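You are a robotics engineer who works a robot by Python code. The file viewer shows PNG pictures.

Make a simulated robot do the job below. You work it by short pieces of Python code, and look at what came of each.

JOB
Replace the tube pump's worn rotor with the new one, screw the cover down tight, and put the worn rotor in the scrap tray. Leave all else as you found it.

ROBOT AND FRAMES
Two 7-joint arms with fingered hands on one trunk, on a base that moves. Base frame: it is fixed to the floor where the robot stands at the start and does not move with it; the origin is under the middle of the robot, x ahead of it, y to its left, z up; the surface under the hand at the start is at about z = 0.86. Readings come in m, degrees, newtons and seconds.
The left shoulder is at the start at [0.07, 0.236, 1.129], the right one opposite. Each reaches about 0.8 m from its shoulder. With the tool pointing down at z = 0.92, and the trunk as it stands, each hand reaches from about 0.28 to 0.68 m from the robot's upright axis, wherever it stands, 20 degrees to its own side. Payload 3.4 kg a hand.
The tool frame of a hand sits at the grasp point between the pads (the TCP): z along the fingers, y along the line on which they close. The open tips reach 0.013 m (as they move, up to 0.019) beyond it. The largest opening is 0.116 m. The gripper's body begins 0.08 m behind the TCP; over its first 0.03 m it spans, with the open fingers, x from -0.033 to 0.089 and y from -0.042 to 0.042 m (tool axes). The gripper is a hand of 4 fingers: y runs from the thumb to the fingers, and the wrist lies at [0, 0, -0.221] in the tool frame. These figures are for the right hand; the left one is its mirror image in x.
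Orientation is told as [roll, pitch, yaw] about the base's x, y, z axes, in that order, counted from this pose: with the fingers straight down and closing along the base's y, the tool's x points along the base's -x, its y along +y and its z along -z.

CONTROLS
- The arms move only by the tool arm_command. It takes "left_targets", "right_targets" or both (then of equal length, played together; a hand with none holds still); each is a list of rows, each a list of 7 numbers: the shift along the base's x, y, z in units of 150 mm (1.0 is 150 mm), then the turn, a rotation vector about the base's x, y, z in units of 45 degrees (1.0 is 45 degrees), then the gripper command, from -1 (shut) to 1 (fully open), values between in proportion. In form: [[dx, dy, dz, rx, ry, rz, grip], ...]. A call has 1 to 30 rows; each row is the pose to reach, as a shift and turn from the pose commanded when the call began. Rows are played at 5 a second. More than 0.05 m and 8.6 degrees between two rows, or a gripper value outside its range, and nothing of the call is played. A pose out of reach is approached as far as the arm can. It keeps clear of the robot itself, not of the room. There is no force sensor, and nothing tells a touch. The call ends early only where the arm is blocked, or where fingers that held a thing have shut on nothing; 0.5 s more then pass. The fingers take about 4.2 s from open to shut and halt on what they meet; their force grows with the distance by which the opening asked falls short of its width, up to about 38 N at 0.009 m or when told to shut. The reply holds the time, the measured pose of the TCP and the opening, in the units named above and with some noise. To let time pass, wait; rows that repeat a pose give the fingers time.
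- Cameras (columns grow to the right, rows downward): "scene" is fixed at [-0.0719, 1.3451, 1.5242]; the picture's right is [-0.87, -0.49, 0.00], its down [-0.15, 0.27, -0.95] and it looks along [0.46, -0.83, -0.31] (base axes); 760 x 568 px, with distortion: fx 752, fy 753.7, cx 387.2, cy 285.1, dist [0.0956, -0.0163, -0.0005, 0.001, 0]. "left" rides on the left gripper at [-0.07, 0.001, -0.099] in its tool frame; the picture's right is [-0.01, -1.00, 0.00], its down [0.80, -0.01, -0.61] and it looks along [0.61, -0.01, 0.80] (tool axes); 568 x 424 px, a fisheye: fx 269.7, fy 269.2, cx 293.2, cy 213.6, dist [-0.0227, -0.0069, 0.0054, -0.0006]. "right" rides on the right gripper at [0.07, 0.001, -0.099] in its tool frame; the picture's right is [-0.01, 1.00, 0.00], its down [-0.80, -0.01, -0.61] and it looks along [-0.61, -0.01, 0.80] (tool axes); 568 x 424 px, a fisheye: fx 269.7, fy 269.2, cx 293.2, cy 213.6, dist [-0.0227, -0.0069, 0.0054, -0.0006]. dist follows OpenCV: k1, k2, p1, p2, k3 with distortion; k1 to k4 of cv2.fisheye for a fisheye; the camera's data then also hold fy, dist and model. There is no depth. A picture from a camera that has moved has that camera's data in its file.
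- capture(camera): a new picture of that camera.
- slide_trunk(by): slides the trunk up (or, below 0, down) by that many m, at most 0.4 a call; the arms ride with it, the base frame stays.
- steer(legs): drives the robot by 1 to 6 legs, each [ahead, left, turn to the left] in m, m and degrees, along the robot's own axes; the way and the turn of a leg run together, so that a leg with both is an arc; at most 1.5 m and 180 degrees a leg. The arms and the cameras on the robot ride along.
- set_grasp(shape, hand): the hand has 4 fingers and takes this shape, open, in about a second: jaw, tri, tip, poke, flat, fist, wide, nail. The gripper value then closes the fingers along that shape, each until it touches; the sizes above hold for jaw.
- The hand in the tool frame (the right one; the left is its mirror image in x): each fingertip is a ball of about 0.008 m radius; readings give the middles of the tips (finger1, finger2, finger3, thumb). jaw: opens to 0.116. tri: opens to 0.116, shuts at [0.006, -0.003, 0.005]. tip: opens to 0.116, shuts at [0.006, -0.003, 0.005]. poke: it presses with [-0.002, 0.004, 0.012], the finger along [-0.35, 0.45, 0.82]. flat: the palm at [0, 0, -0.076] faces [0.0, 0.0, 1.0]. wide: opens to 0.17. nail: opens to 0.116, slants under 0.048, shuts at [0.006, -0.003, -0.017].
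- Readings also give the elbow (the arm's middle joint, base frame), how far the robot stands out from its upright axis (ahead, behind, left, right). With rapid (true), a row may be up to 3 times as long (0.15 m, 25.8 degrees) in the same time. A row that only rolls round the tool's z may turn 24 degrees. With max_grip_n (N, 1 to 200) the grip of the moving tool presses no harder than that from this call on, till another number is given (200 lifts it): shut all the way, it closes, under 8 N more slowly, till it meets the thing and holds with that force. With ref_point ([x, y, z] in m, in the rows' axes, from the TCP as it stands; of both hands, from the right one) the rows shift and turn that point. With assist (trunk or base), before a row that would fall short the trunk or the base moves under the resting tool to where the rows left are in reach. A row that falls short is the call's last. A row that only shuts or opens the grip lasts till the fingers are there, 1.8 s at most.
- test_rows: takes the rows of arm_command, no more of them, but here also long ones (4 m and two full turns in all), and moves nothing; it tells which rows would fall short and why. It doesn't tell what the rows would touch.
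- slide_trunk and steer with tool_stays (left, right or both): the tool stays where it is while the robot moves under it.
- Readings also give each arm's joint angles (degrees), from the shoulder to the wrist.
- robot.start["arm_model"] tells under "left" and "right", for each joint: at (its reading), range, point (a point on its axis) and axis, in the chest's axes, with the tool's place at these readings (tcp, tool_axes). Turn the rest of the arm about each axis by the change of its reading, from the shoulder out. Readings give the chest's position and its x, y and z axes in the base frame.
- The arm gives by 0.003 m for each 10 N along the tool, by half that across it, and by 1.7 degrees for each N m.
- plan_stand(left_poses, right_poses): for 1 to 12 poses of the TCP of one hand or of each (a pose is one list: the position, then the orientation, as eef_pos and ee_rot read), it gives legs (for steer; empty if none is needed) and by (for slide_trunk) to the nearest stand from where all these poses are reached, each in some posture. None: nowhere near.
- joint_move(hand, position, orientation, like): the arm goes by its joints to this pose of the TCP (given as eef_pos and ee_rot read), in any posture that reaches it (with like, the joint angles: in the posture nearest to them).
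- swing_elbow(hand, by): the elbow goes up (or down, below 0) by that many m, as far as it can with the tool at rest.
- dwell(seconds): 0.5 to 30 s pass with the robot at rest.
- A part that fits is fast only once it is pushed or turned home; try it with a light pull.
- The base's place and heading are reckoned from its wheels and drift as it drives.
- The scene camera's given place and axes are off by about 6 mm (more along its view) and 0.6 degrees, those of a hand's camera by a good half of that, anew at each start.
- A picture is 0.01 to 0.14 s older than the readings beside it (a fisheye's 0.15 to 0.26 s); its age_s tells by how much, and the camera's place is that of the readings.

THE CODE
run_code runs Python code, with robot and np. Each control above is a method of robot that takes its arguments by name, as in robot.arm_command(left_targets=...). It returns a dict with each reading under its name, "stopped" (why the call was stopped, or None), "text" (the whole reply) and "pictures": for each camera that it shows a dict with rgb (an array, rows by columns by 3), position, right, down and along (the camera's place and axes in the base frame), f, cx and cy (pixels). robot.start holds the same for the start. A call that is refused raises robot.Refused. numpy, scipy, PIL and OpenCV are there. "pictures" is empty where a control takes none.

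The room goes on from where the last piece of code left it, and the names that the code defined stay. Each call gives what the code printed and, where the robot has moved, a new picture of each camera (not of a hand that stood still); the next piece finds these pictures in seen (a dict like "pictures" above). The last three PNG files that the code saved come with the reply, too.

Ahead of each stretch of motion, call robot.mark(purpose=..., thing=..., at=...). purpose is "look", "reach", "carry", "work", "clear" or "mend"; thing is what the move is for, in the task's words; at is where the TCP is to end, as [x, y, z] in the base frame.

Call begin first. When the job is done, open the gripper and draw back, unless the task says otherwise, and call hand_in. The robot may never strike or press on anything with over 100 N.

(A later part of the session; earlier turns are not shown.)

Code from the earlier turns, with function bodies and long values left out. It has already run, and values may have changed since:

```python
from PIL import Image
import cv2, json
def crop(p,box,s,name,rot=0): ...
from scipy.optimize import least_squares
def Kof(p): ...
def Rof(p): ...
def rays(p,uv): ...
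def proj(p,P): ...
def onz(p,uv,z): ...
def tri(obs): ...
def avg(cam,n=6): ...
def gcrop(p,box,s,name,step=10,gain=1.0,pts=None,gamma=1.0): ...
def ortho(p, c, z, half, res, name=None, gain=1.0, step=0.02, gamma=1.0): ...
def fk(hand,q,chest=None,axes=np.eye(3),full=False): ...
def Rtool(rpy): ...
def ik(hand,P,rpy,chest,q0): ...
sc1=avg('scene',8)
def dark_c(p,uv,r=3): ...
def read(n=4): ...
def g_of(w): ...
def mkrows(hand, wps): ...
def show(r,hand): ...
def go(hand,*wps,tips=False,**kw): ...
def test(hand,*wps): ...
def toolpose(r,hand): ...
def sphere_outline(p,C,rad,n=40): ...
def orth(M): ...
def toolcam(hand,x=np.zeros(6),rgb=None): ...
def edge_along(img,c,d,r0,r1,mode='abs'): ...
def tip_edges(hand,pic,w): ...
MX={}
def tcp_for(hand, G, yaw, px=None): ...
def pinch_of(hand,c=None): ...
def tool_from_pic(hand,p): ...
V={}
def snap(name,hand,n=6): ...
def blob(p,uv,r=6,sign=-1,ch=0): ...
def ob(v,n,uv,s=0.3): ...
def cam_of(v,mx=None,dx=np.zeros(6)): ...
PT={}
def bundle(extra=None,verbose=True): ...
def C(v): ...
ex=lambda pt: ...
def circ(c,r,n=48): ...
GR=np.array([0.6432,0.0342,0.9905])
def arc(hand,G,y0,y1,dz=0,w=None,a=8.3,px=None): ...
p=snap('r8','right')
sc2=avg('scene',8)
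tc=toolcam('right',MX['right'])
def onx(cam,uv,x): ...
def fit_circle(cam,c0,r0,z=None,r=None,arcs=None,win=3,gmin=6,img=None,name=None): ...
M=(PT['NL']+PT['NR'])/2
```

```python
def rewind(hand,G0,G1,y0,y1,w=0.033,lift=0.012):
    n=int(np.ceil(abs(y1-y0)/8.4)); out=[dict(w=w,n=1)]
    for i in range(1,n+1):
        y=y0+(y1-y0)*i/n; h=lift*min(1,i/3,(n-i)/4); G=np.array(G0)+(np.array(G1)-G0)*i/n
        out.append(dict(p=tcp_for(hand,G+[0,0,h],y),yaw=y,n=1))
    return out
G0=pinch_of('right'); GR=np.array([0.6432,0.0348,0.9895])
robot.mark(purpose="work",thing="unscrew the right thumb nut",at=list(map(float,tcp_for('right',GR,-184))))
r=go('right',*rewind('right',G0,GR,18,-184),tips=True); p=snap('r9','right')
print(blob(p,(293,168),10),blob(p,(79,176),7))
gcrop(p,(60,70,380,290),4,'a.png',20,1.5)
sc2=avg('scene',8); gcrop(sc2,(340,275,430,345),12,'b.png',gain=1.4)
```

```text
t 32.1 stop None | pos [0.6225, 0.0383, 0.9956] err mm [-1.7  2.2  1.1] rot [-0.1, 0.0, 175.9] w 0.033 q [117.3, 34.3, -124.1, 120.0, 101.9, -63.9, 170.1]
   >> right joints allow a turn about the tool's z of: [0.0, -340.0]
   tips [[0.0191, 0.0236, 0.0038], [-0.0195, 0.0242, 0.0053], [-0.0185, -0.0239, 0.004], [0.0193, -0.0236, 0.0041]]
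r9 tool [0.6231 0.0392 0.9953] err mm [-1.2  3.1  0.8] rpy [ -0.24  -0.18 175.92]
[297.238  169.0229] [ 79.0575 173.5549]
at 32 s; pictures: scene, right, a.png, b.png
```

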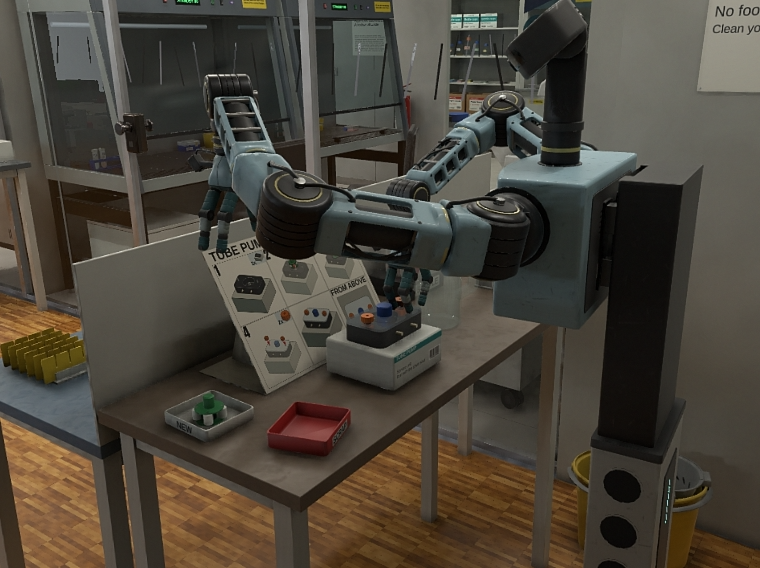

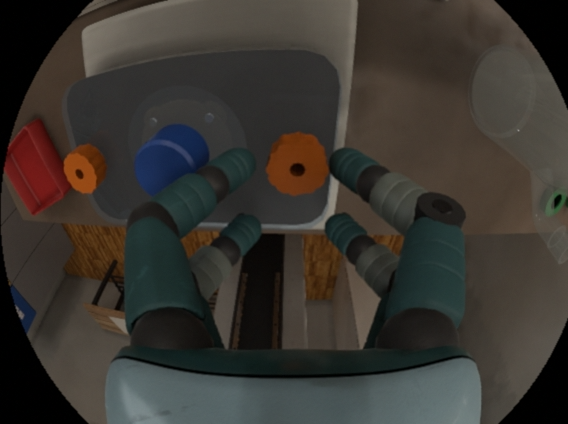

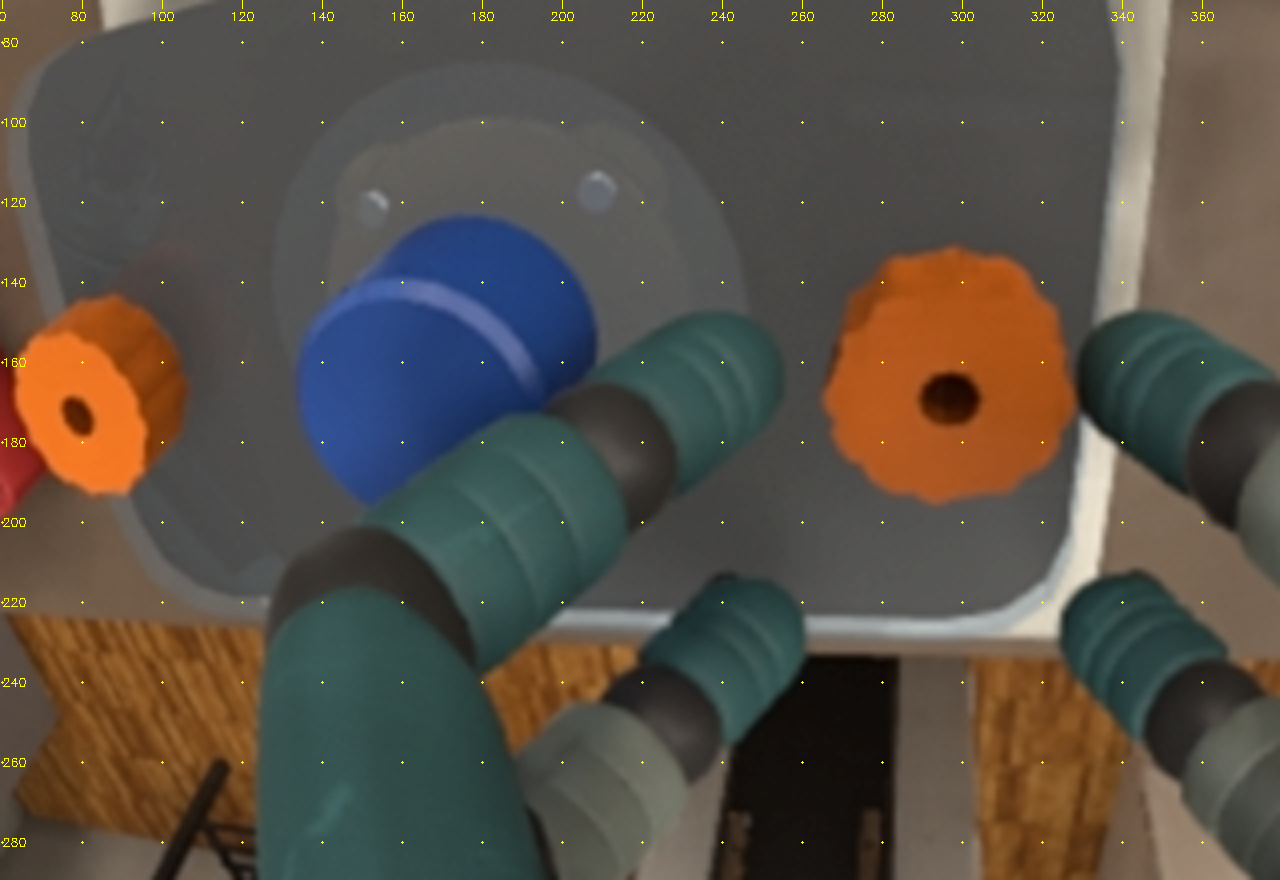

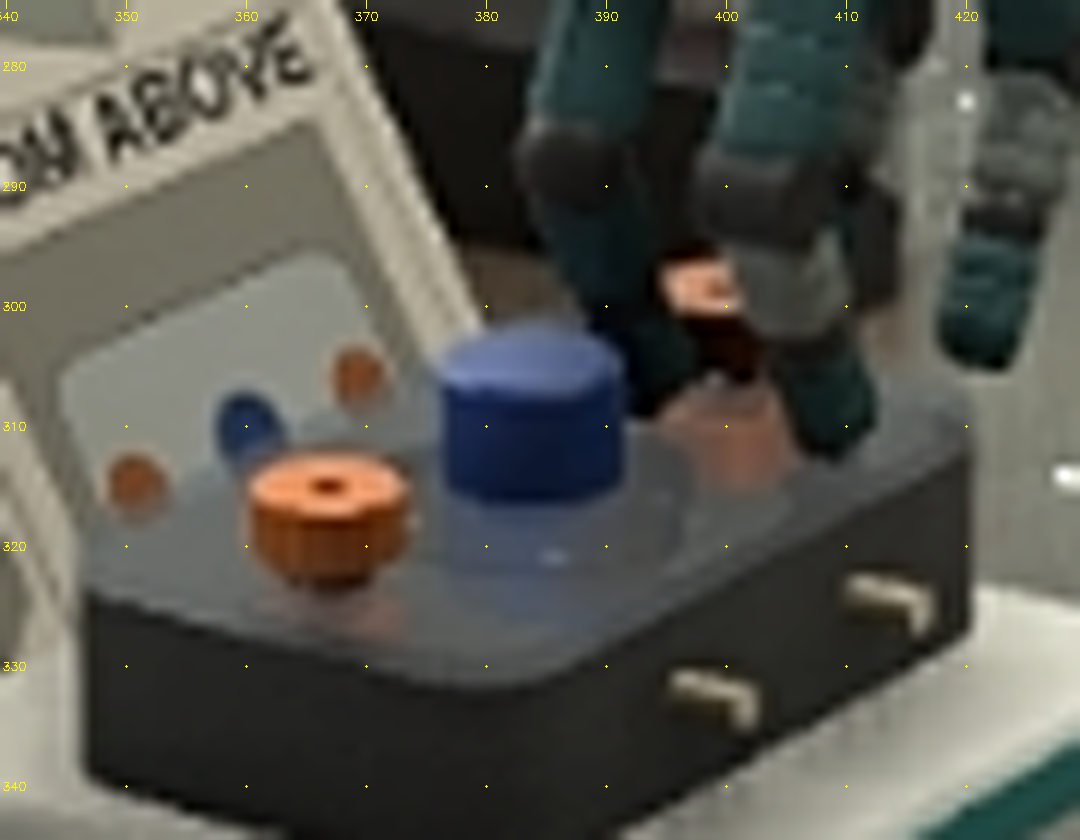

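```python
r=go('right',dict(w=0.016,n=2),*arc('right',GR,-184,18,0.0008),dict(d=[0,0,0.003]),tips=True); p=snap('r10','right')
print(blob(p,(293,168),10),blob(p,(464,240),7), blob(V['r8'],(464,240),7))
gcrop(p,(230,60,540,260),4,'a.png',20,1.5)
sc2=avg('scene',8); gcrop(sc2,(340,275,430,345),12,'b.png',gain=1.4)
```

```text
t 39.0 stop None | pos [0.6608, 0.0413, 0.9963] err mm [-0.5  0.6 -2. ] rot [-0.2, -0.1, 18.2] w 0.0177 q [106.4, 35.5, -112.9, 111.5, 97.4, -73.0, -36.0]
   >> right joints allow a turn about the tool's z of: [210.0, -130.0]
   tips [[0.0187, 0.018, 0.0046], [-0.0187, 0.0063, 0.0009], [-0.0187, -0.0062, 0.0011], [0.0188, -0.018, 0.0052]]
r10 tool [0.6611 0.0392 0.9978] err mm [-0.2 -1.5 -0.5] rpy [-0.22 -0.28 18.14]
[292.7389 168.1134] [464.3191 240.8566] [464.6842 240.5305]
at 39 s; pictures: scene, right, a.png, b.png
```

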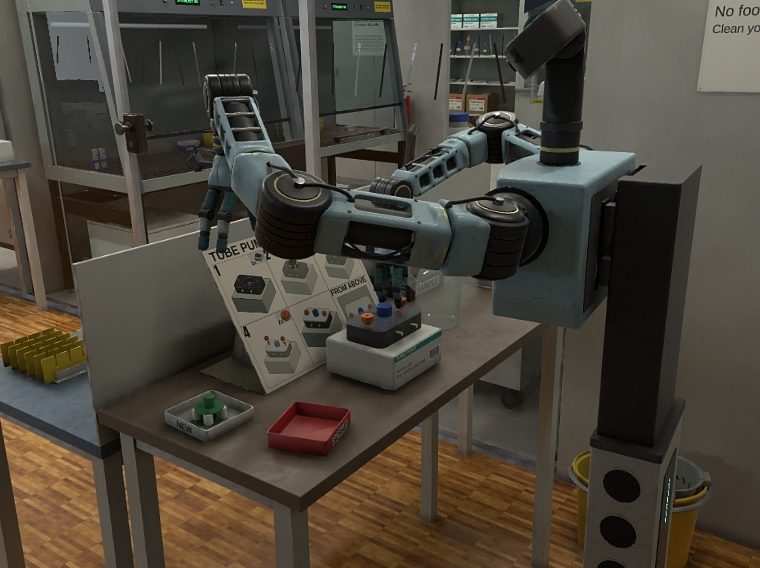

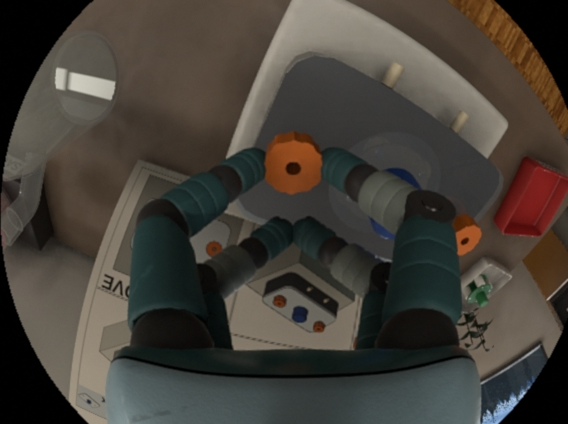

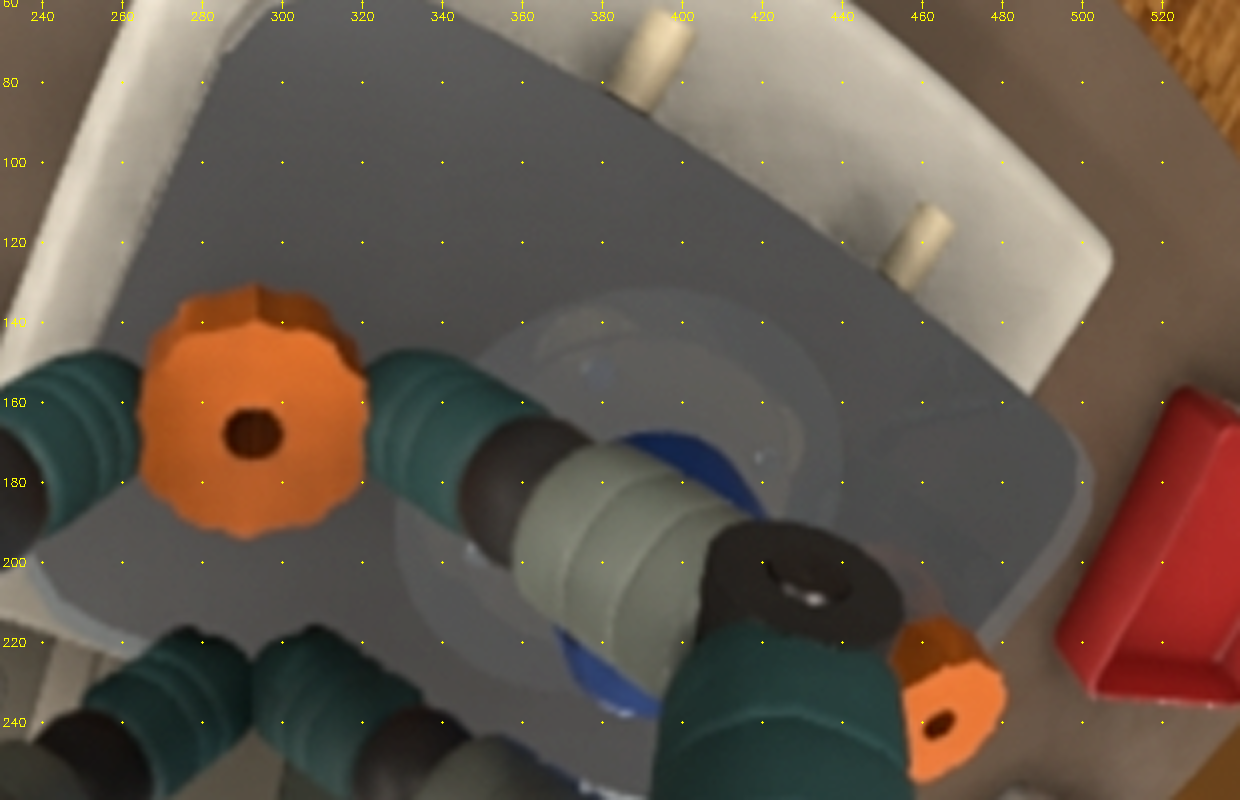

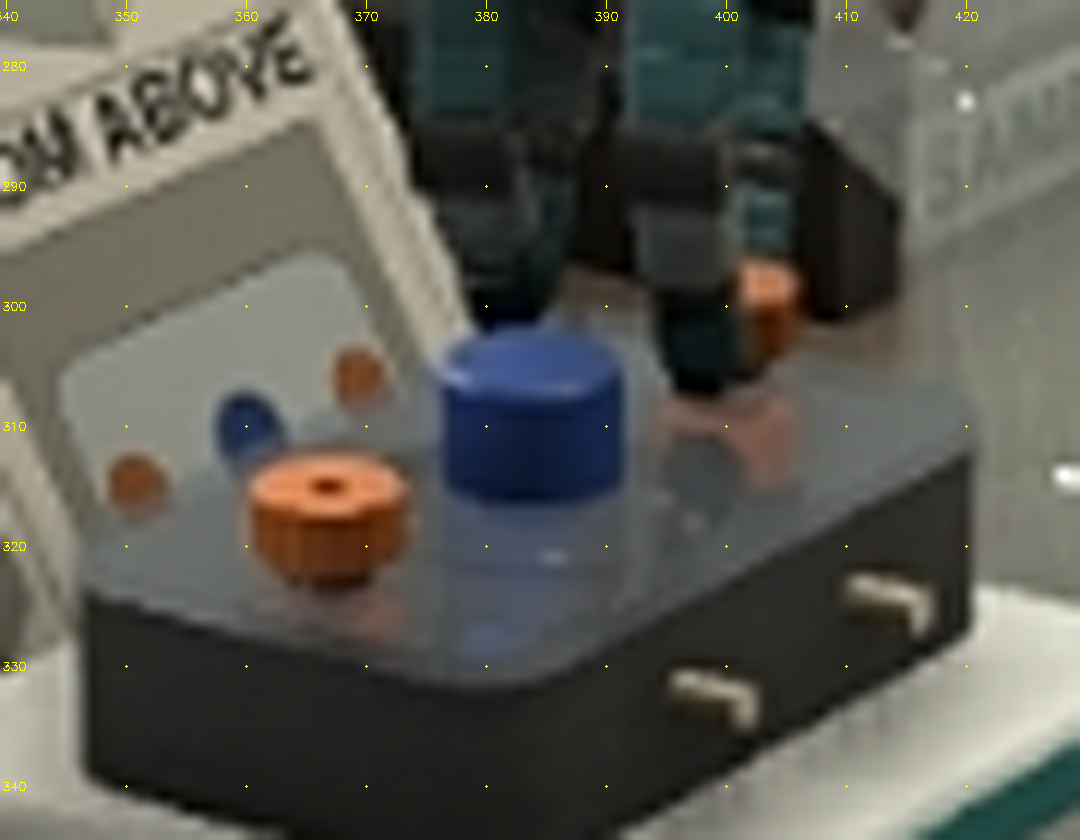

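```python
ZR=0.0012; turnsR=404
def strokeR():
    global ZR,turnsR
    G1=GR+[0,0,ZR]
    go('right',*rewind('right',pinch_of('right'),G1+[0.0005,-0.001,0],18,-184,lift=0.011))
    r=go('right',dict(p=tcp_for('right',G1,-184),w=0.016,n=1),dict(w=0.016),*arc('right',G1,-184,18,0.0006),dict(d=[0,0,0.003]),tips=True); ZR+=0.00056; turnsR+=202
    p=snap('tmp','right',4); print(turnsR,blob(p,(293,168),10),blob(p,(463,239),7))
    return p
p=strokeR()
sc2=avg('scene',8); gcrop(sc2,(340,275,430,345),8,'b.png',gain=1.4)
```

```text
t 45.6 stop None | pos [0.6228, 0.0368, 0.996] err mm [-1.9  1.7  0.3] rot [-0.1, -0.4, 175.9] w 0.0325 q [118.3, 34.2, -124.7, 120.0, 103.0, -63.8, 169.6]
   >> right joints allow a turn about the tool's z of: [10.0, -340.0]
t 51.8 stop None | pos [0.6606, 0.0414, 0.9991] err mm [-0.7  0.7 -0.2] rot [-0.3, -0.1, 18.3] w 0.017 q [106.8, 35.1, -113.3, 111.2, 97.9, -72.9, -36.2]
   >> right joints allow a turn about the tool's z of: [220.0, -130.0]
   tips [[0.0189, 0.0178, 0.0042], [-0.0189, 0.0111, 0.0033], [-0.0192, -0.0131, 0.0028], [0.0179, -0.0183, 0.0052]]
tmp tool [0.6618 0.0408 0.9986] err mm [ 0.6  0.1 -0.7] rpy [-0.28 -0.24 18.17]
606 [291.68  166.796] [460.6022 239.7713]
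at 52 s; pictures: scene, b.png
```

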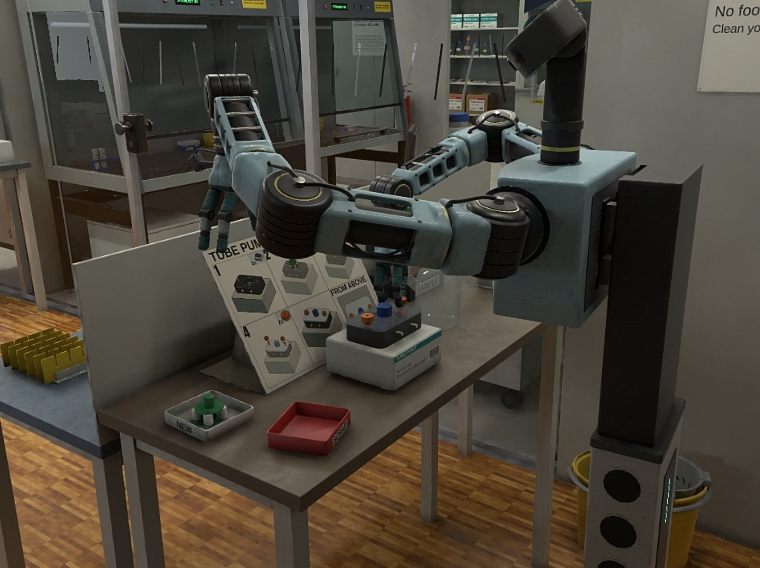

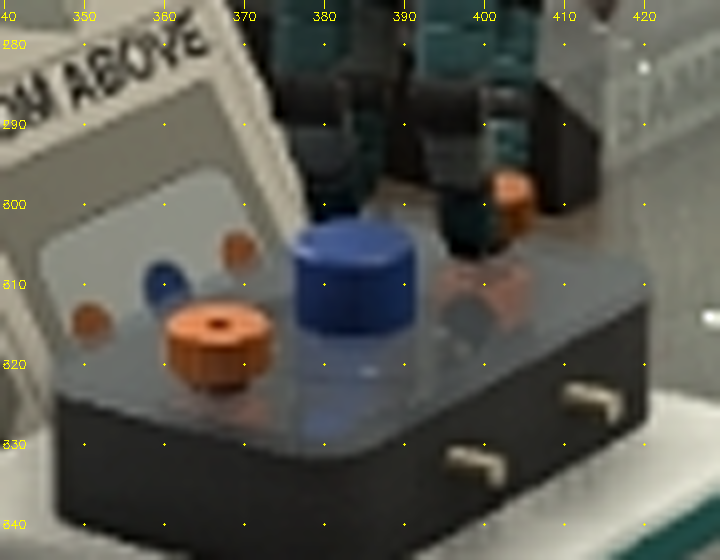

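```python
def orange_top(p,x0,x1,y0,y1):
    a=p['rgb'][y0:y1,x0:x1].astype(float); o=(a[...,0]-a[...,2]).mean(1); return o.round(0)
print(np.arange(291,308))
print(orange_top(sc1,403,405,291,308)); print(orange_top(sc2,403,405,291,308))
def nut_in_tool(p,hand,guess=(293,168)):
    tc=toolcam(hand,MX[hand],p['rgb']); u=blob(p,guess,10); c0=onz(tc,u,0.0)[0]
    a=p['rgb'].astype(float)
    c,r_,e,E=fit_circle(tc,c0,0.00315,z=0.0,win=2.5,img=a[...,0]); return u,c,r_,e
for v in ('r5','r6','r7','r8','r9','r10','tmp'): print(v,nut_in_tool(V[v],'right'))
gcrop(V['tmp'],(230,60,540,260),4,'a.png',20,1.5)
```

```text
[291 292 293 294 295 296 297 298 299 300 301 302 303 304 305 306 307]
[ 4.  4.  5.  6. 12. 28. 65. 90. 97. 87. 71. 60. 55. 46. 33. 20. 18.]
[-12. -14. -12. -10.   4.  31.  61.  75.  71.  58.  45.  40.  36.  27.
  16.  10.  14.]
r5 (array([295.6187, 171.3817]), array([0.0173, 0.0013, 0.    ]), np.float64(0.003091862175244986), 0.04)
r6 (array([292.9406, 168.4817]), array([0.0187, 0.0002, 0.    ]), np.float64(0.003109975240926264), 0.04)
r7 (array([293.5814, 168.9279]), array([0.0186, 0.0005, 0.    ]), np.float64(0.0030340840229473327), 0.04)
r8 (array([291.3847, 169.3294]), array([ 0.0185, -0.0003,  0.    ]), np.float64(0.003121493087968555), 0.04)
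r9 (array([297.238 , 169.0229]), array([0.0184, 0.0019, 0.    ]), np.float64(0.0031550175787171844), 0.04)
r10 (array([292.7389, 168.1134]), array([0.019 , 0.0002, 0.    ]), np.float64(0.0031257793348054667), 0.04)
tmp (array([291.68 , 166.796]), array([ 0.0197, -0.0002,  0.    ]), np.float64(0.003059638272283902), 0.03)
at 52 s; pictures: a.png
```

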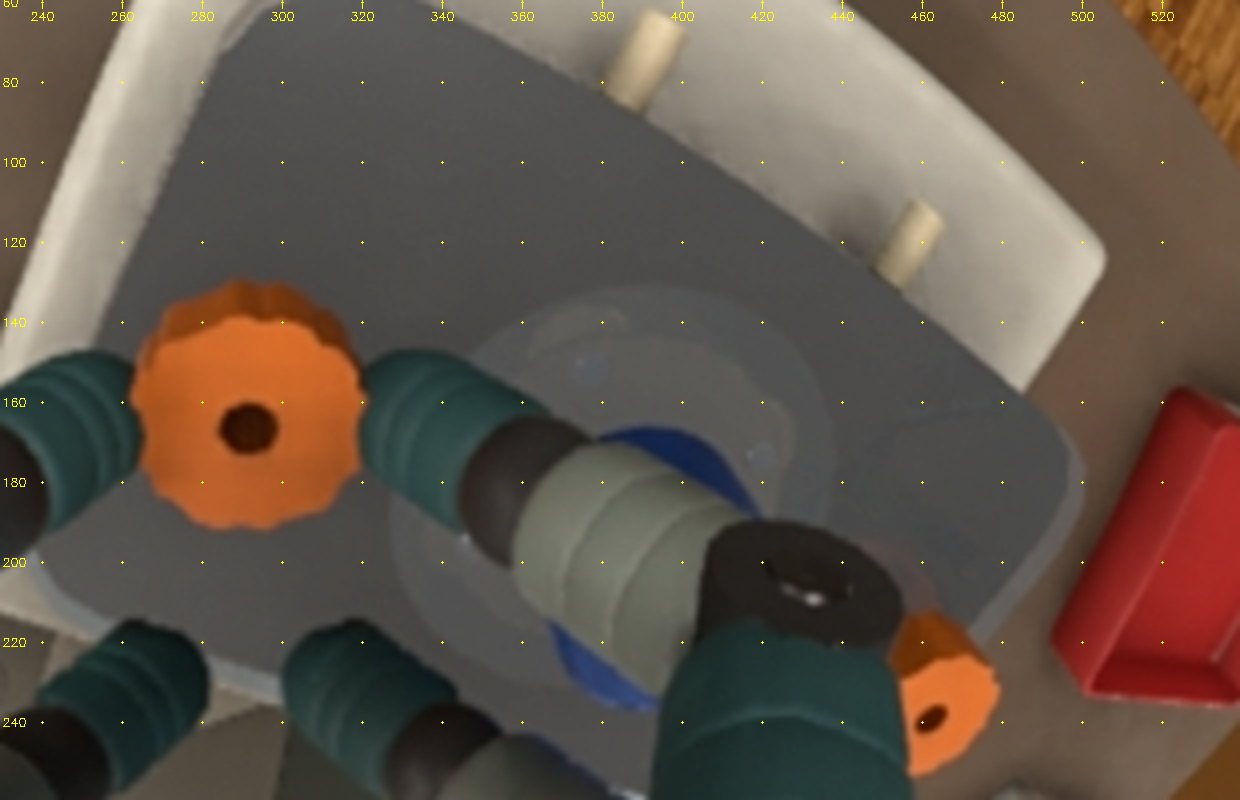

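```python
def nut_rise(p,ref,x0,x1,y0,y1,mmpx):
    def e(q):
        a=q['rgb'][y0:y1,x0:x1].astype(float)[...,0].mean(1); i=np.argmax(a); h=(a[i]+a[:i].min())/2
        j=i
        while a[j-1]>h: j-=1
        return j-1+(h-a[j-1])/(a[j]-a[j-1])
    return round((e(ref)-e(p))*mmpx,2)
print('before',nut_rise(sc2,sc1,403,405,289,304,2.22))
p=strokeR()
sc2=avg('scene',8); print('rise',nut_rise(sc2,sc1,403,405,289,304,2.22)); print(orange_top(sc2,403,405,291,308)); gcrop(sc2,(340,275,430,345),8,'b.png',gain=1.4)
```

```text
before 1.58
t 58.3 stop None | pos [0.6242, 0.0356, 0.9965] err mm [-0.5  0.5  0.2] rot [-0.3, -0.2, 175.8] w 0.0337 q [119.7, 33.4, -126.3, 120.0, 103.9, -62.3, 169.2]
   >> right joints allow a turn about the tool's z of: [10.0, -340.0]
t 64.4 stop None | pos [0.6607, 0.041, 0.9998] err mm [-0.6  0.3 -0.1] rot [0.0, -0.3, 18.2] w 0.0177 q [108.0, 35.1, -114.3, 111.5, 98.6, -72.1, -36.3]
   >> right joints allow a turn about the tool's z of: [220.0, -130.0]
   tips [[0.0196, 0.0175, 0.0049], [-0.0187, 0.007, 0.0017], [-0.0192, -0.0073, 0.0011], [0.0176, -0.0186, 0.0052]]
tmp tool [0.6624 0.0408 0.9993] err mm [ 1.1  0.2 -0.6] rpy [-0.   -0.32 18.29]
808 [291.9751 167.0334] [462.3228 238.6065]
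rise 1.97
[-12. -12. -11.  -6.   7.  32.  56.  66.  62.  52.  45.  42.  34.  24.
  13.   8.  12.]
at 64 s; pictures: scene, b.png
```

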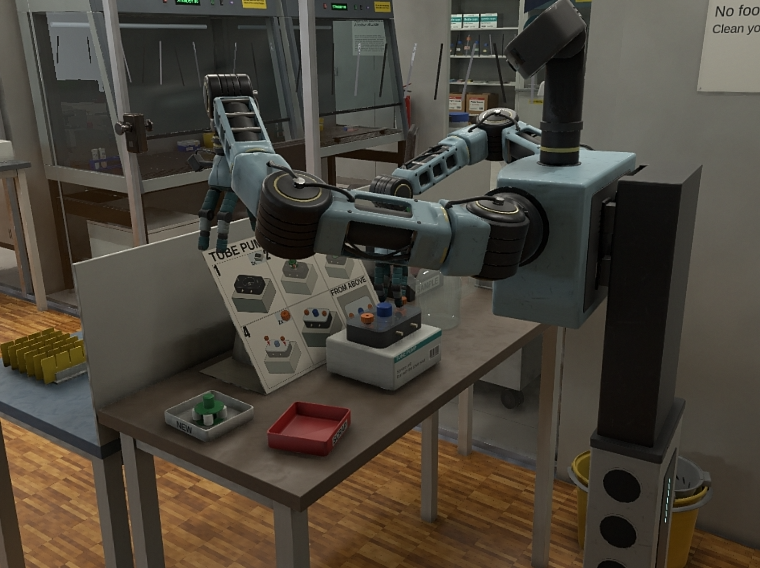

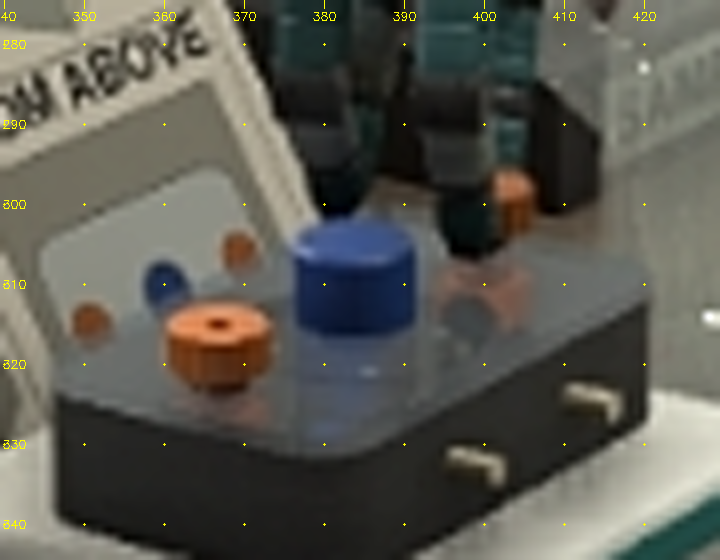

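```python
last=1.97
for k in range(2):
    p=strokeR()
    sc2=avg('scene',8); rs=nut_rise(sc2,sc1,403,405,287,304,2.22); print('rise',rs)
    if not (0.25<rs-last<1.0): break
    last=rs
gcrop(sc2,(340,275,430,345),8,'b.png',gain=1.4); gcrop(p,(230,60,540,260),3,'a.png',20,1.5)
```

```text
t 71.2 stop None | pos [0.6219, 0.0367, 0.9981] err mm [-2.8  1.6  1.3] rot [0.0, -0.1, 176.0] w 0.0321 q [121.9, 31.9, -128.3, 120.4, 105.2, -60.5, 169.3]
   >> right joints allow a turn about the tool's z of: [10.0, -340.0]
t 77.4 stop None | pos [0.6626, 0.0423, 1.0006] err mm [1.3 1.6 0.2] rot [-0.2, -0.1, 18.1] w 0.0169 q [109.0, 34.7, -115.1, 111.3, 99.4, -71.6, -36.6]
   >> right joints allow a turn about the tool's z of: [220.0, -130.0]
   tips [[0.0193, 0.0185, 0.0052], [-0.0186, 0.0078, 0.0007], [-0.018, -0.0074, 0.0005], [0.0193, -0.0177, 0.0048]]
tmp tool [0.664  0.0413 0.9992] err mm [ 2.7  0.7 -1.2] rpy [-0.08 -0.2  18.04]
1010 [292.3795 161.6019] [463.7309 234.9677]
rise 2.43
t 83.9 stop None | pos [0.6216, 0.0353, 0.9986] err mm [-3.1  0.2  1.2] rot [-0.1, -0.2, 176.1] w 0.0326 q [122.8, 31.7, -129.2, 120.2, 106.2, -59.9, 168.4]
   >> right joints allow a turn about the tool's z of: [10.0, -340.0]
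t 90.0 stop None | pos [0.6614, 0.0404, 0.9997] err mm [ 0.1 -0.3 -1.3] rot [-0.3, 0.0, 18.2] w 0.0174 q [109.7, 34.3, -116.1, 111.3, 99.9, -70.8, -36.7]
   >> right joints allow a turn about the tool's z of: [220.0, -130.0]
   tips [[0.0183, 0.0174, 0.006], [-0.019, 0.0071, 0.0018], [-0.0191, -0.0078, 0.0006], [0.0191, -0.0183, 0.0055]]
tmp tool [0.6626 0.0416 1.001 ] err mm [1.4 0.9 0. ] rpy [-0.14 -0.18 18.17]
1212 [291.5944 165.5563] [462.0767 237.0759]
rise 2.92
at 90 s; pictures: scene, b.png, a.png
```

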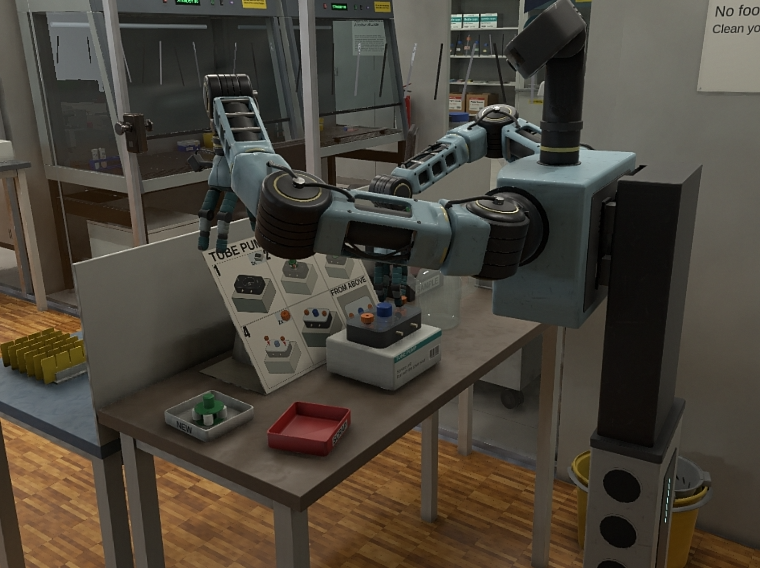

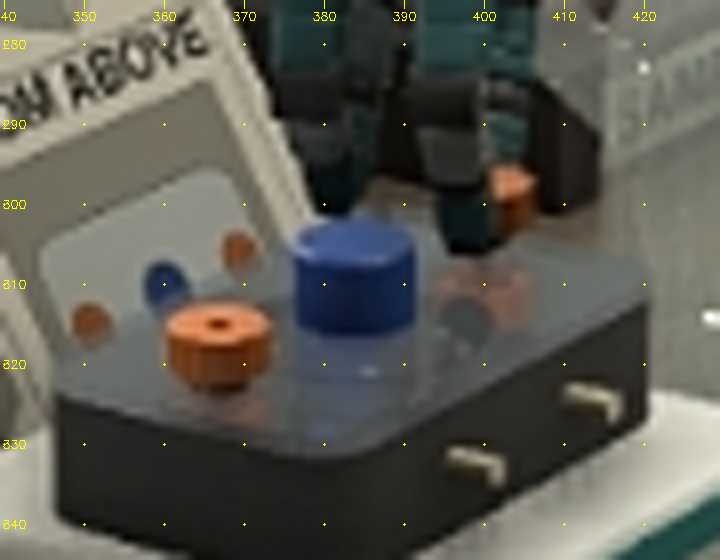

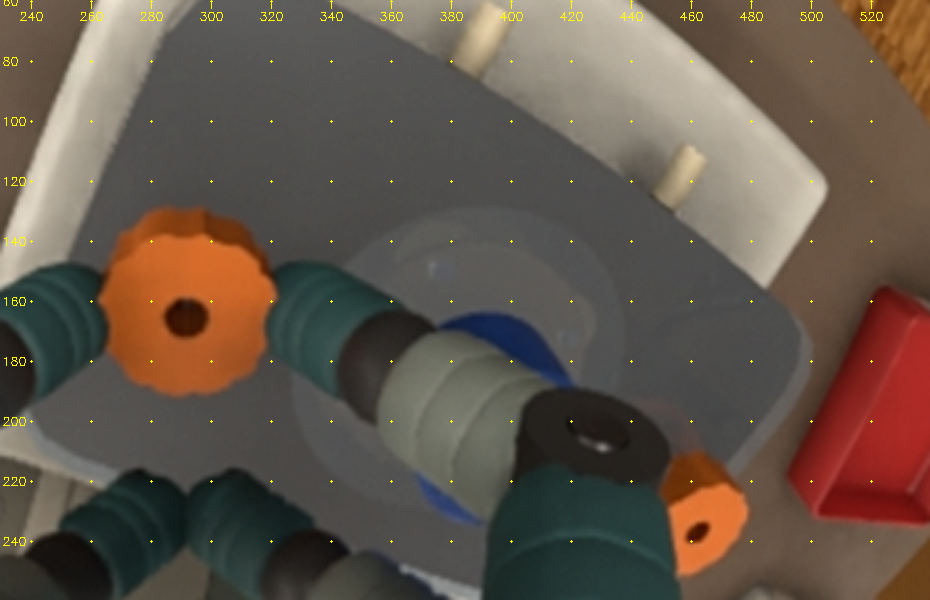

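```python
def strokeR():
    global ZR,turnsR
    G1=GR+[0,0,ZR]
    go('right',*rewind('right',pinch_of('right'),G1+[0.0018,-0.001,0],18,-184,lift=0.011))
    q=avg('right',2); u=blob(q,(293,168),10); e=onz(toolcam('right',MX['right']),u,-0.001)[0]-[0.019,0,0]; print('  offset',e[:2]*1000)
    if abs(e[0])>0.003: print('OFF CENTRE'); return q
    r=go('right',dict(p=tcp_for('right',G1+[0.0012,0,0],-184),w=0.015,n=1),dict(w=0.015),*arc('right',G1,-184,18,0.0006),dict(d=[0,0,0.003]),tips=True); ZR+=0.00056; turnsR+=202
    p=snap('tmp','right',4); print(turnsR,blob(p,(293,168),10),blob(p,(462,237),7))
    return p
for k in range(3):
    p=strokeR()
    sc2=avg('scene',8); rs=nut_rise(sc2,sc1,403,405,287,304,2.22); print('rise',rs)
    if not (0.2<rs-last<1.0): break
    last=rs
gcrop(sc2,(340,275,430,345),8,'b.png',gain=1.4); gcrop(p,(230,60,540,260),3,'a.png',20,1.5)
```

```text
t 96.5 stop None | pos [0.625, 0.0377, 0.9985] err mm [-1.   2.6  0.6] rot [-0.1, -0.3, 176.1] w 0.0327 q [123.4, 30.8, -130.0, 119.6, 107.3, -59.0, 167.6]
   >> right joints allow a turn about the tool's z of: [10.0, -340.0]
  offset [-0.4243  1.1852]
t 102.6 stop None | pos [0.6596, 0.0412, 1.0005] err mm [-1.7  0.5 -1. ] rot [-0.3, -0.1, 18.1] w 0.0164 q [110.3, 34.2, -116.6, 111.5, 100.3, -70.6, -36.4]
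   >> right joints allow a turn about the tool's z of: [220.0, -130.0]
   tips [[0.0187, 0.0174, 0.0052], [-0.0191, 0.0056, 0.0004], [-0.0191, -0.0074, 0.0005], [0.0182, -0.0176, 0.0052]]
tmp tool [0.662  0.0393 1.0009] err mm [ 0.7 -1.4 -0.6] rpy [-0.19 -0.32 17.92]
1414 [292.0959 167.663 ] [461.2811 237.4579]
rise 3.45
t 109.1 stop None | pos [0.6247, 0.0374, 0.9977] err mm [-1.3  2.3 -0.8] rot [-0.1, -0.2, 175.9] w 0.0335 q [121.8, 31.8, -128.1, 119.6, 105.9, -60.7, 168.6]
   >> right joints allow a turn about the tool's z of: [10.0, -340.0]
  offset [-0.3077  1.598 ]
t 115.2 stop None | pos [0.6582, 0.0418, 1.0022] err mm [-3.1  1.1  0.1] rot [-0.1, -0.1, 18.2] w 0.0171 q [109.6, 34.4, -115.6, 111.5, 100.1, -71.3, -36.5]
   >> right joints allow a turn about the tool's z of: [220.0, -130.0]
   tips [[0.0191, 0.0181, 0.0057], [-0.0189, 0.0064, 0.0007], [-0.0192, -0.0079, 0.0011], [0.0197, -0.018, 0.0053]]
tmp tool [0.6598 0.0415 1.0022] err mm [-1.5  0.8  0.1] rpy [-0.14 -0.06 18.29]
1616 [292.4901 165.4975] [450.2703 238.2971]
rise 6.37
at 115 s; pictures: scene, b.png, a.png
```

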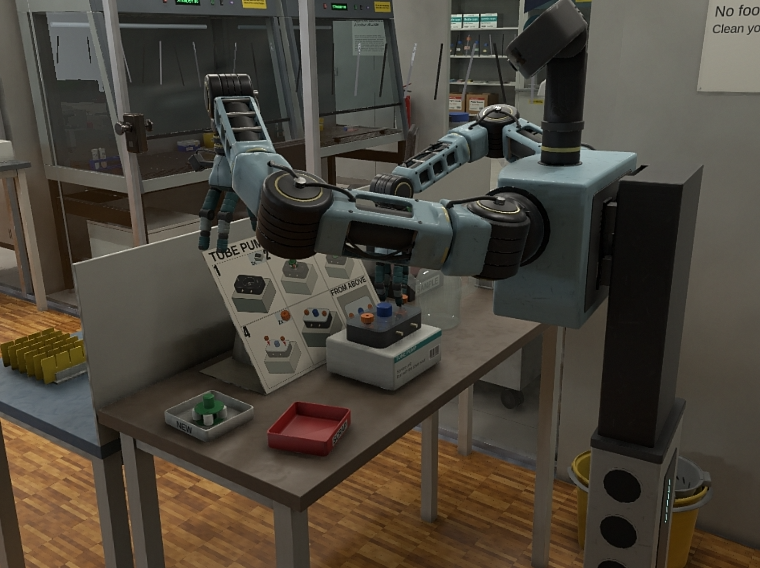

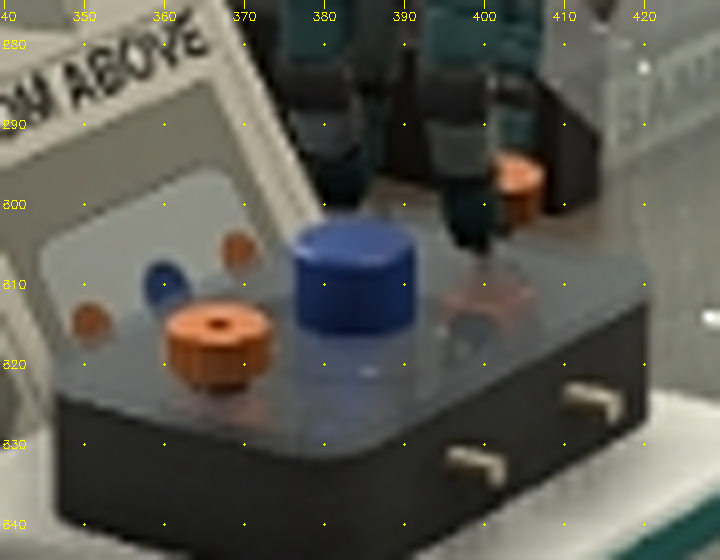

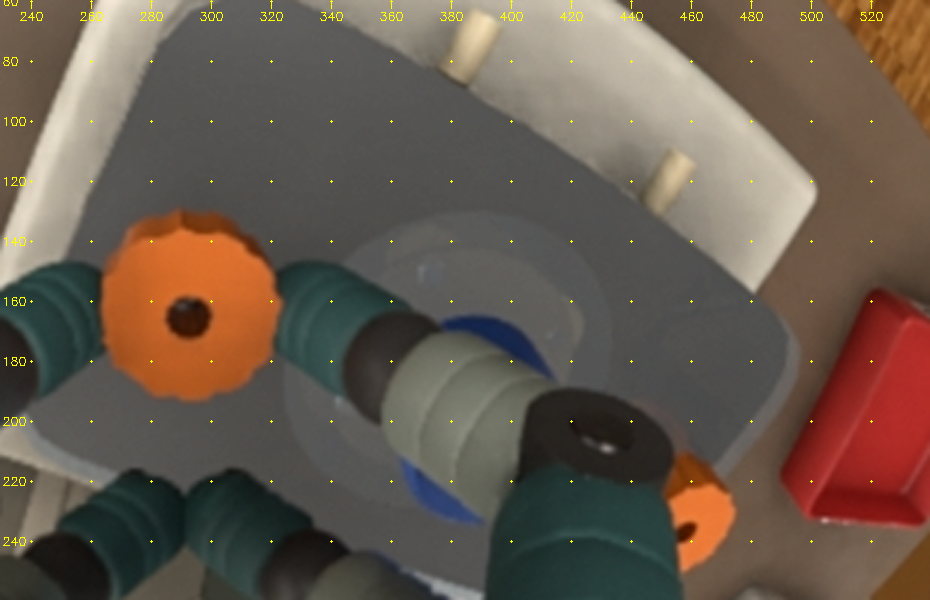

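```python
V['r11']=V['tmp']
PARKR=np.array([0.555,-0.065])
robot.mark(purpose="carry",thing="right thumb nut, to the table",at=list(map(float,tcp_for('right',[*PARKR,0.866],0))))
wp=[dict(d=[0.0015,0,0.004]),dict(d=[0,0,0.008]),dict(d=[-0.002,-0.003,0.014]),dict(p=tcp_for('right',[0.60,-0.035,1.02],9),yaw=9),dict(p=tcp_for('right',[0.565,-0.063,0.99],3),yaw=3),dict(p=tcp_for('right',[*PARKR,0.93],0),yaw=0)]
test('right',*wp,dict(d=[0,0,-0.07]))
r=go('right',*wp,tips=True); p=snap('r12','right')
gcrop(p,(0,0,568,424),2,'a.png',50,1.5)
sc3=avg('scene',8); gcrop(sc3,(340,275,430,345),12,'b.png',gain=1.4)
l2=snap('l2','left'); gcrop(l2,(440,140,525,210),12,'c.png',gain=1.5)
```

```text
14 every row is in reach
right fingertips at the last pose, as now bent (base frame): [[0.553, -0.046, 0.861], [0.591, -0.057, 0.865], [0.591, -0.072, 0.865], [0.553, -0.082, 0.861]]
t 118.1 stop None | pos [0.5723, -0.0642, 0.9365] err mm [-1.7  0.8  1.5] rot [0.0, 0.1, 0.2] w 0.017 q [103.6, 63.0, -124.0, 134.0, 79.0, -70.1, -19.3]
   >> right joints allow a turn about the tool's z of: [190.0, -150.0]
   tips [[0.0195, 0.0196, 0.0041], [-0.0191, 0.0065, 0.0011], [-0.0192, -0.0065, 0.0012], [0.0185, -0.0162, 0.0041]]
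r12 tool [ 0.5724 -0.0637  0.9365] err mm [-1.6  1.3  1.5] rpy [0.13 0.02 0.14]
l2 tool [0.7467 0.4014 1.2059] err mm [ 1.  -0.4 -1. ] rpy [ 0.03  0.21 -0.11]
at 118 s; pictures: scene, right, a.png, b.png, c.png
```

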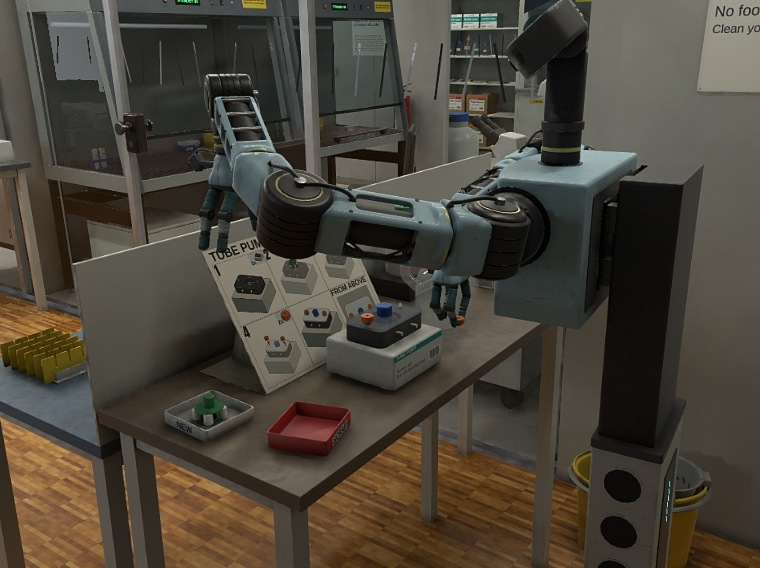

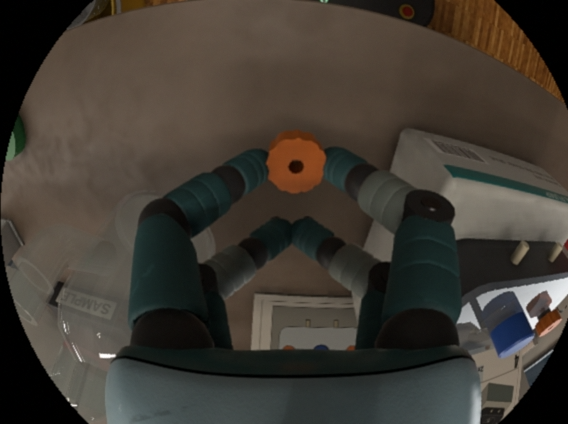

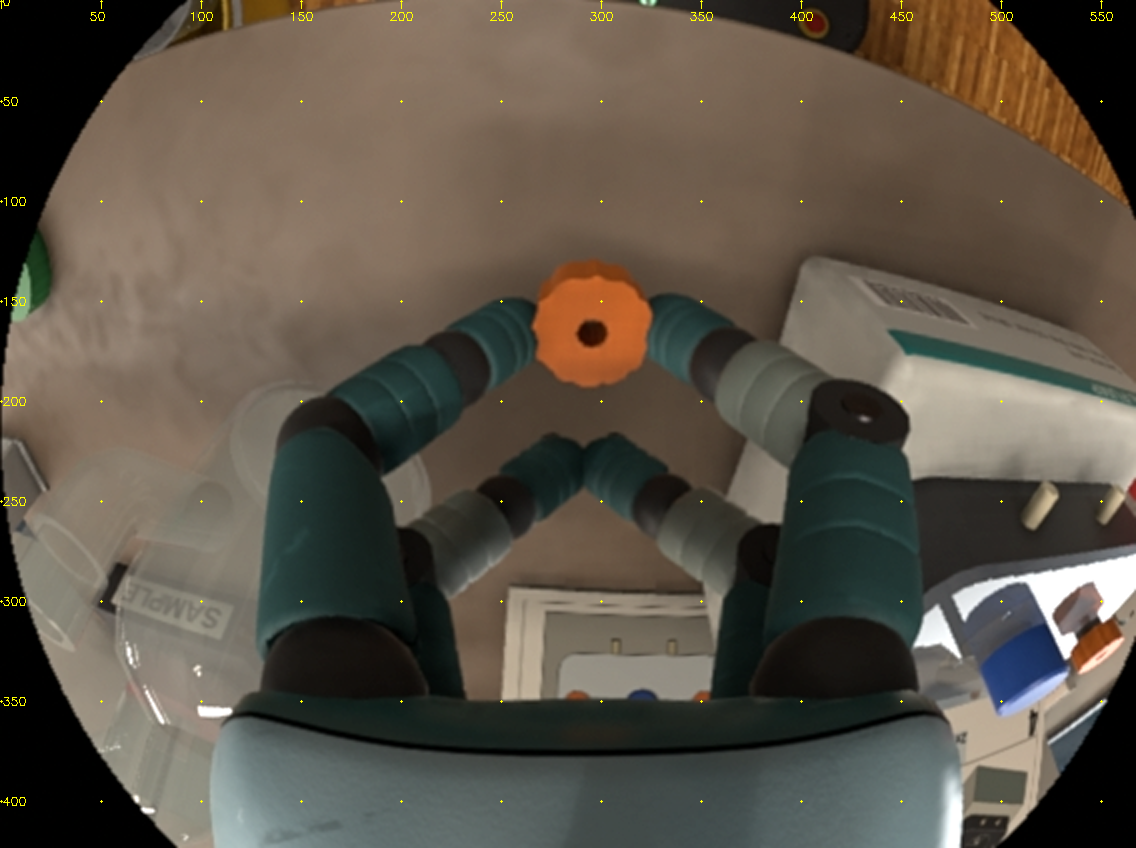

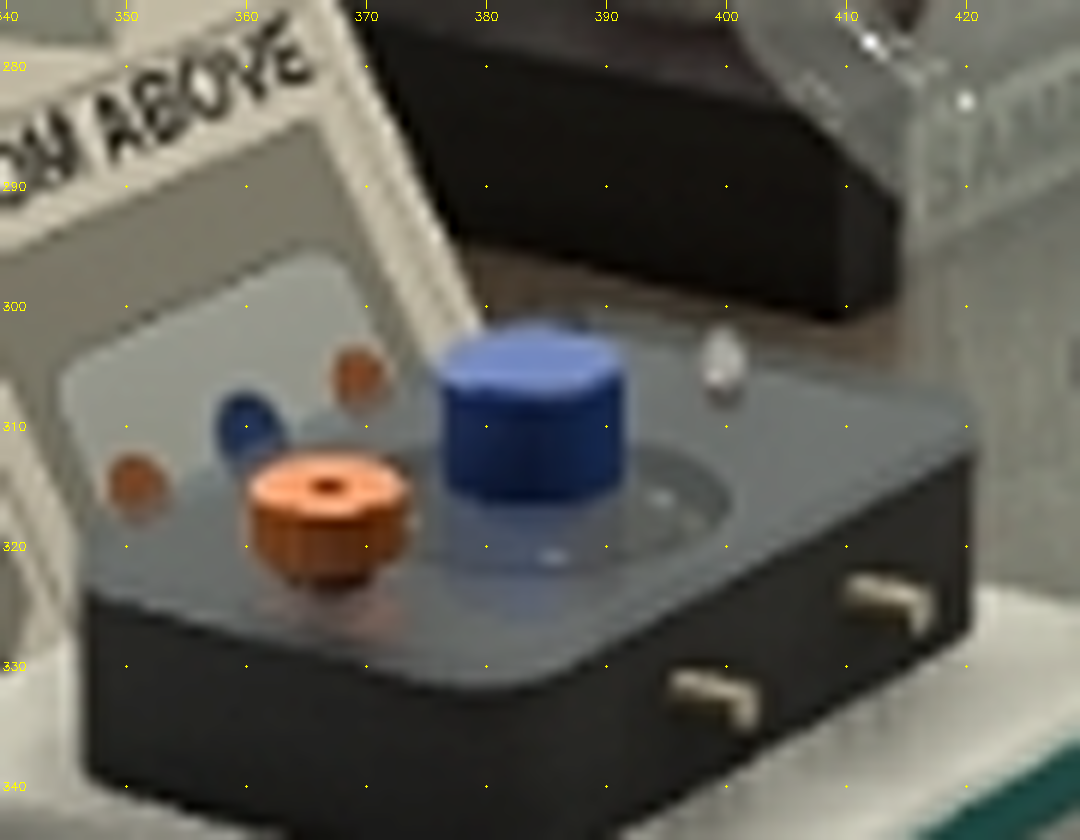

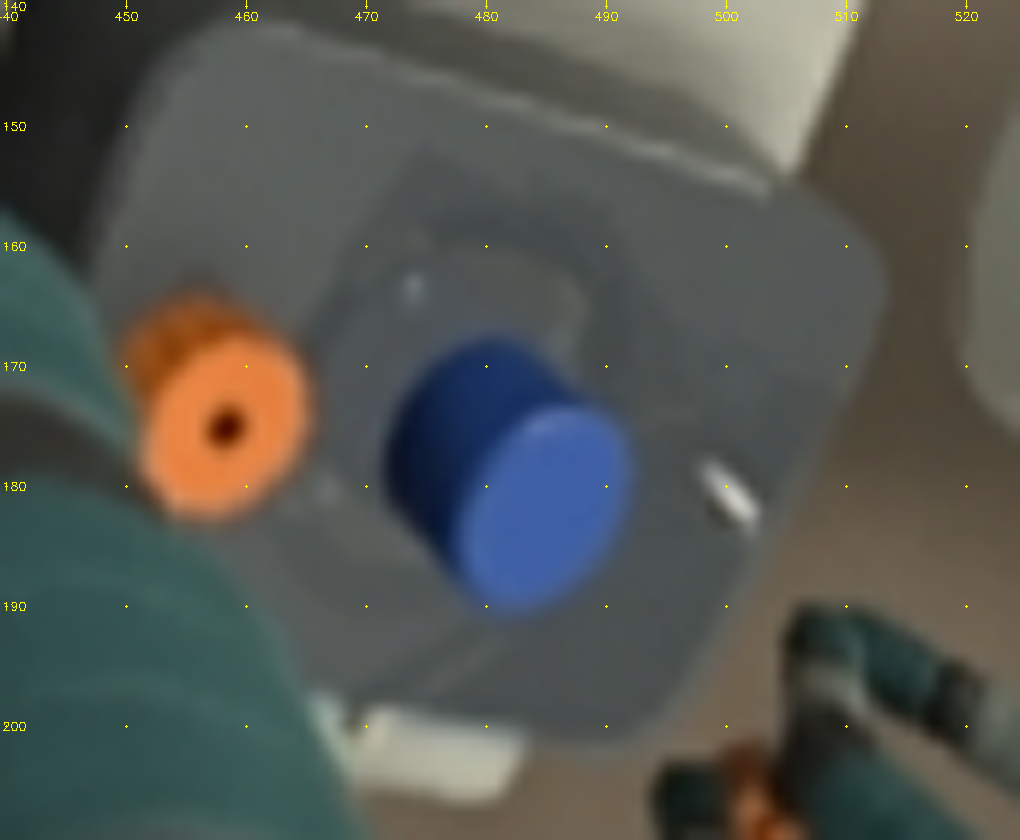

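```python
def line_edges(cam,A,B,n=40,win=8,img=None,gmin=4):
    P=np.linspace(A,B,n); uv=proj(cam,P); t=np.gradient(uv,axis=0); t/=np.linalg.norm(t,axis=1)[:,None]; E=[]
    img=cam['rgb'] if img is None else img
    for u,tt in zip(uv,t):
        if 2<u[0]<565 and 2<u[1]<420:
            xy,g=edge_along(img,u,np.array([-tt[1],tt[0]]),-win,win)
            if g>gmin: E.append(xy)
    return np.array(E)
ex_=lambda y:0.485+0.098*y
segs={'r1':(-0.2,0.3),'r12':(-0.2,0.15),'r4':(-0.2,-0.12),'r5':(0.0,0.07),'r3':(0.3,0.45),'r2':(-0.04,0.1),'l1':(0.25,0.5)}
EE={v:line_edges(C(v),[ex_(a),a,0.853],[ex_(b),b,0.853]) for v,(a,b) in segs.items()}
def f(x): return np.concatenate([(lambda P:P[:,0]-x[0]-x[1]*P[:,1])(onz(C(v),E,x[2])) for v,E in EE.items()])
s=least_squares(f,[0.485,0.098,0.853],loss='soft_l1',f_scale=0.0005); print(s.x)
for v,E in EE.items():
    P=onz(C(v),E,s.x[2]); print(v,len(E),np.median(P[:,0]-s.x[0]-s.x[1]*P[:,1])*1000)
print('card corner',tri([(C('r12'),(254,293)),(C('r3'),(431,41)),(C('r2'),(386.5,149))]))
```

```text
[0.4788 0.093  0.8524]
r1 40 0.47760791590543017
r12 13 0.376973956809603
r4 36 2.862949363870278
r5 40 5.6851099168326
r3 40 -1.2587752042813836
r2 40 -1.8577575169163907
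l1 40 1.1193399224287623
card corner (array([ 0.7456, -0.1071,  0.8613]), [0.0003, 0.0002, 0.0006])
at 118 s; pictures: none, as the robot has not moved
```

```python
ims=[]
for v in ('r5','r4','r3','r2','l1','r12'):
    a=np.clip(V[v]['rgb']*1.6,0,255).astype(np.uint8).copy()
    for u in EE[v]: cv2.circle(a,(int(round(u[0])),int(round(u[1]))),0,(0,255,255),-1)
    ims.append(a)
Image.fromarray(np.vstack([np.hstack(ims[:3]),np.hstack(ims[3:])])).save('a.png')
```

```text
at 118 s; pictures: a.png
```

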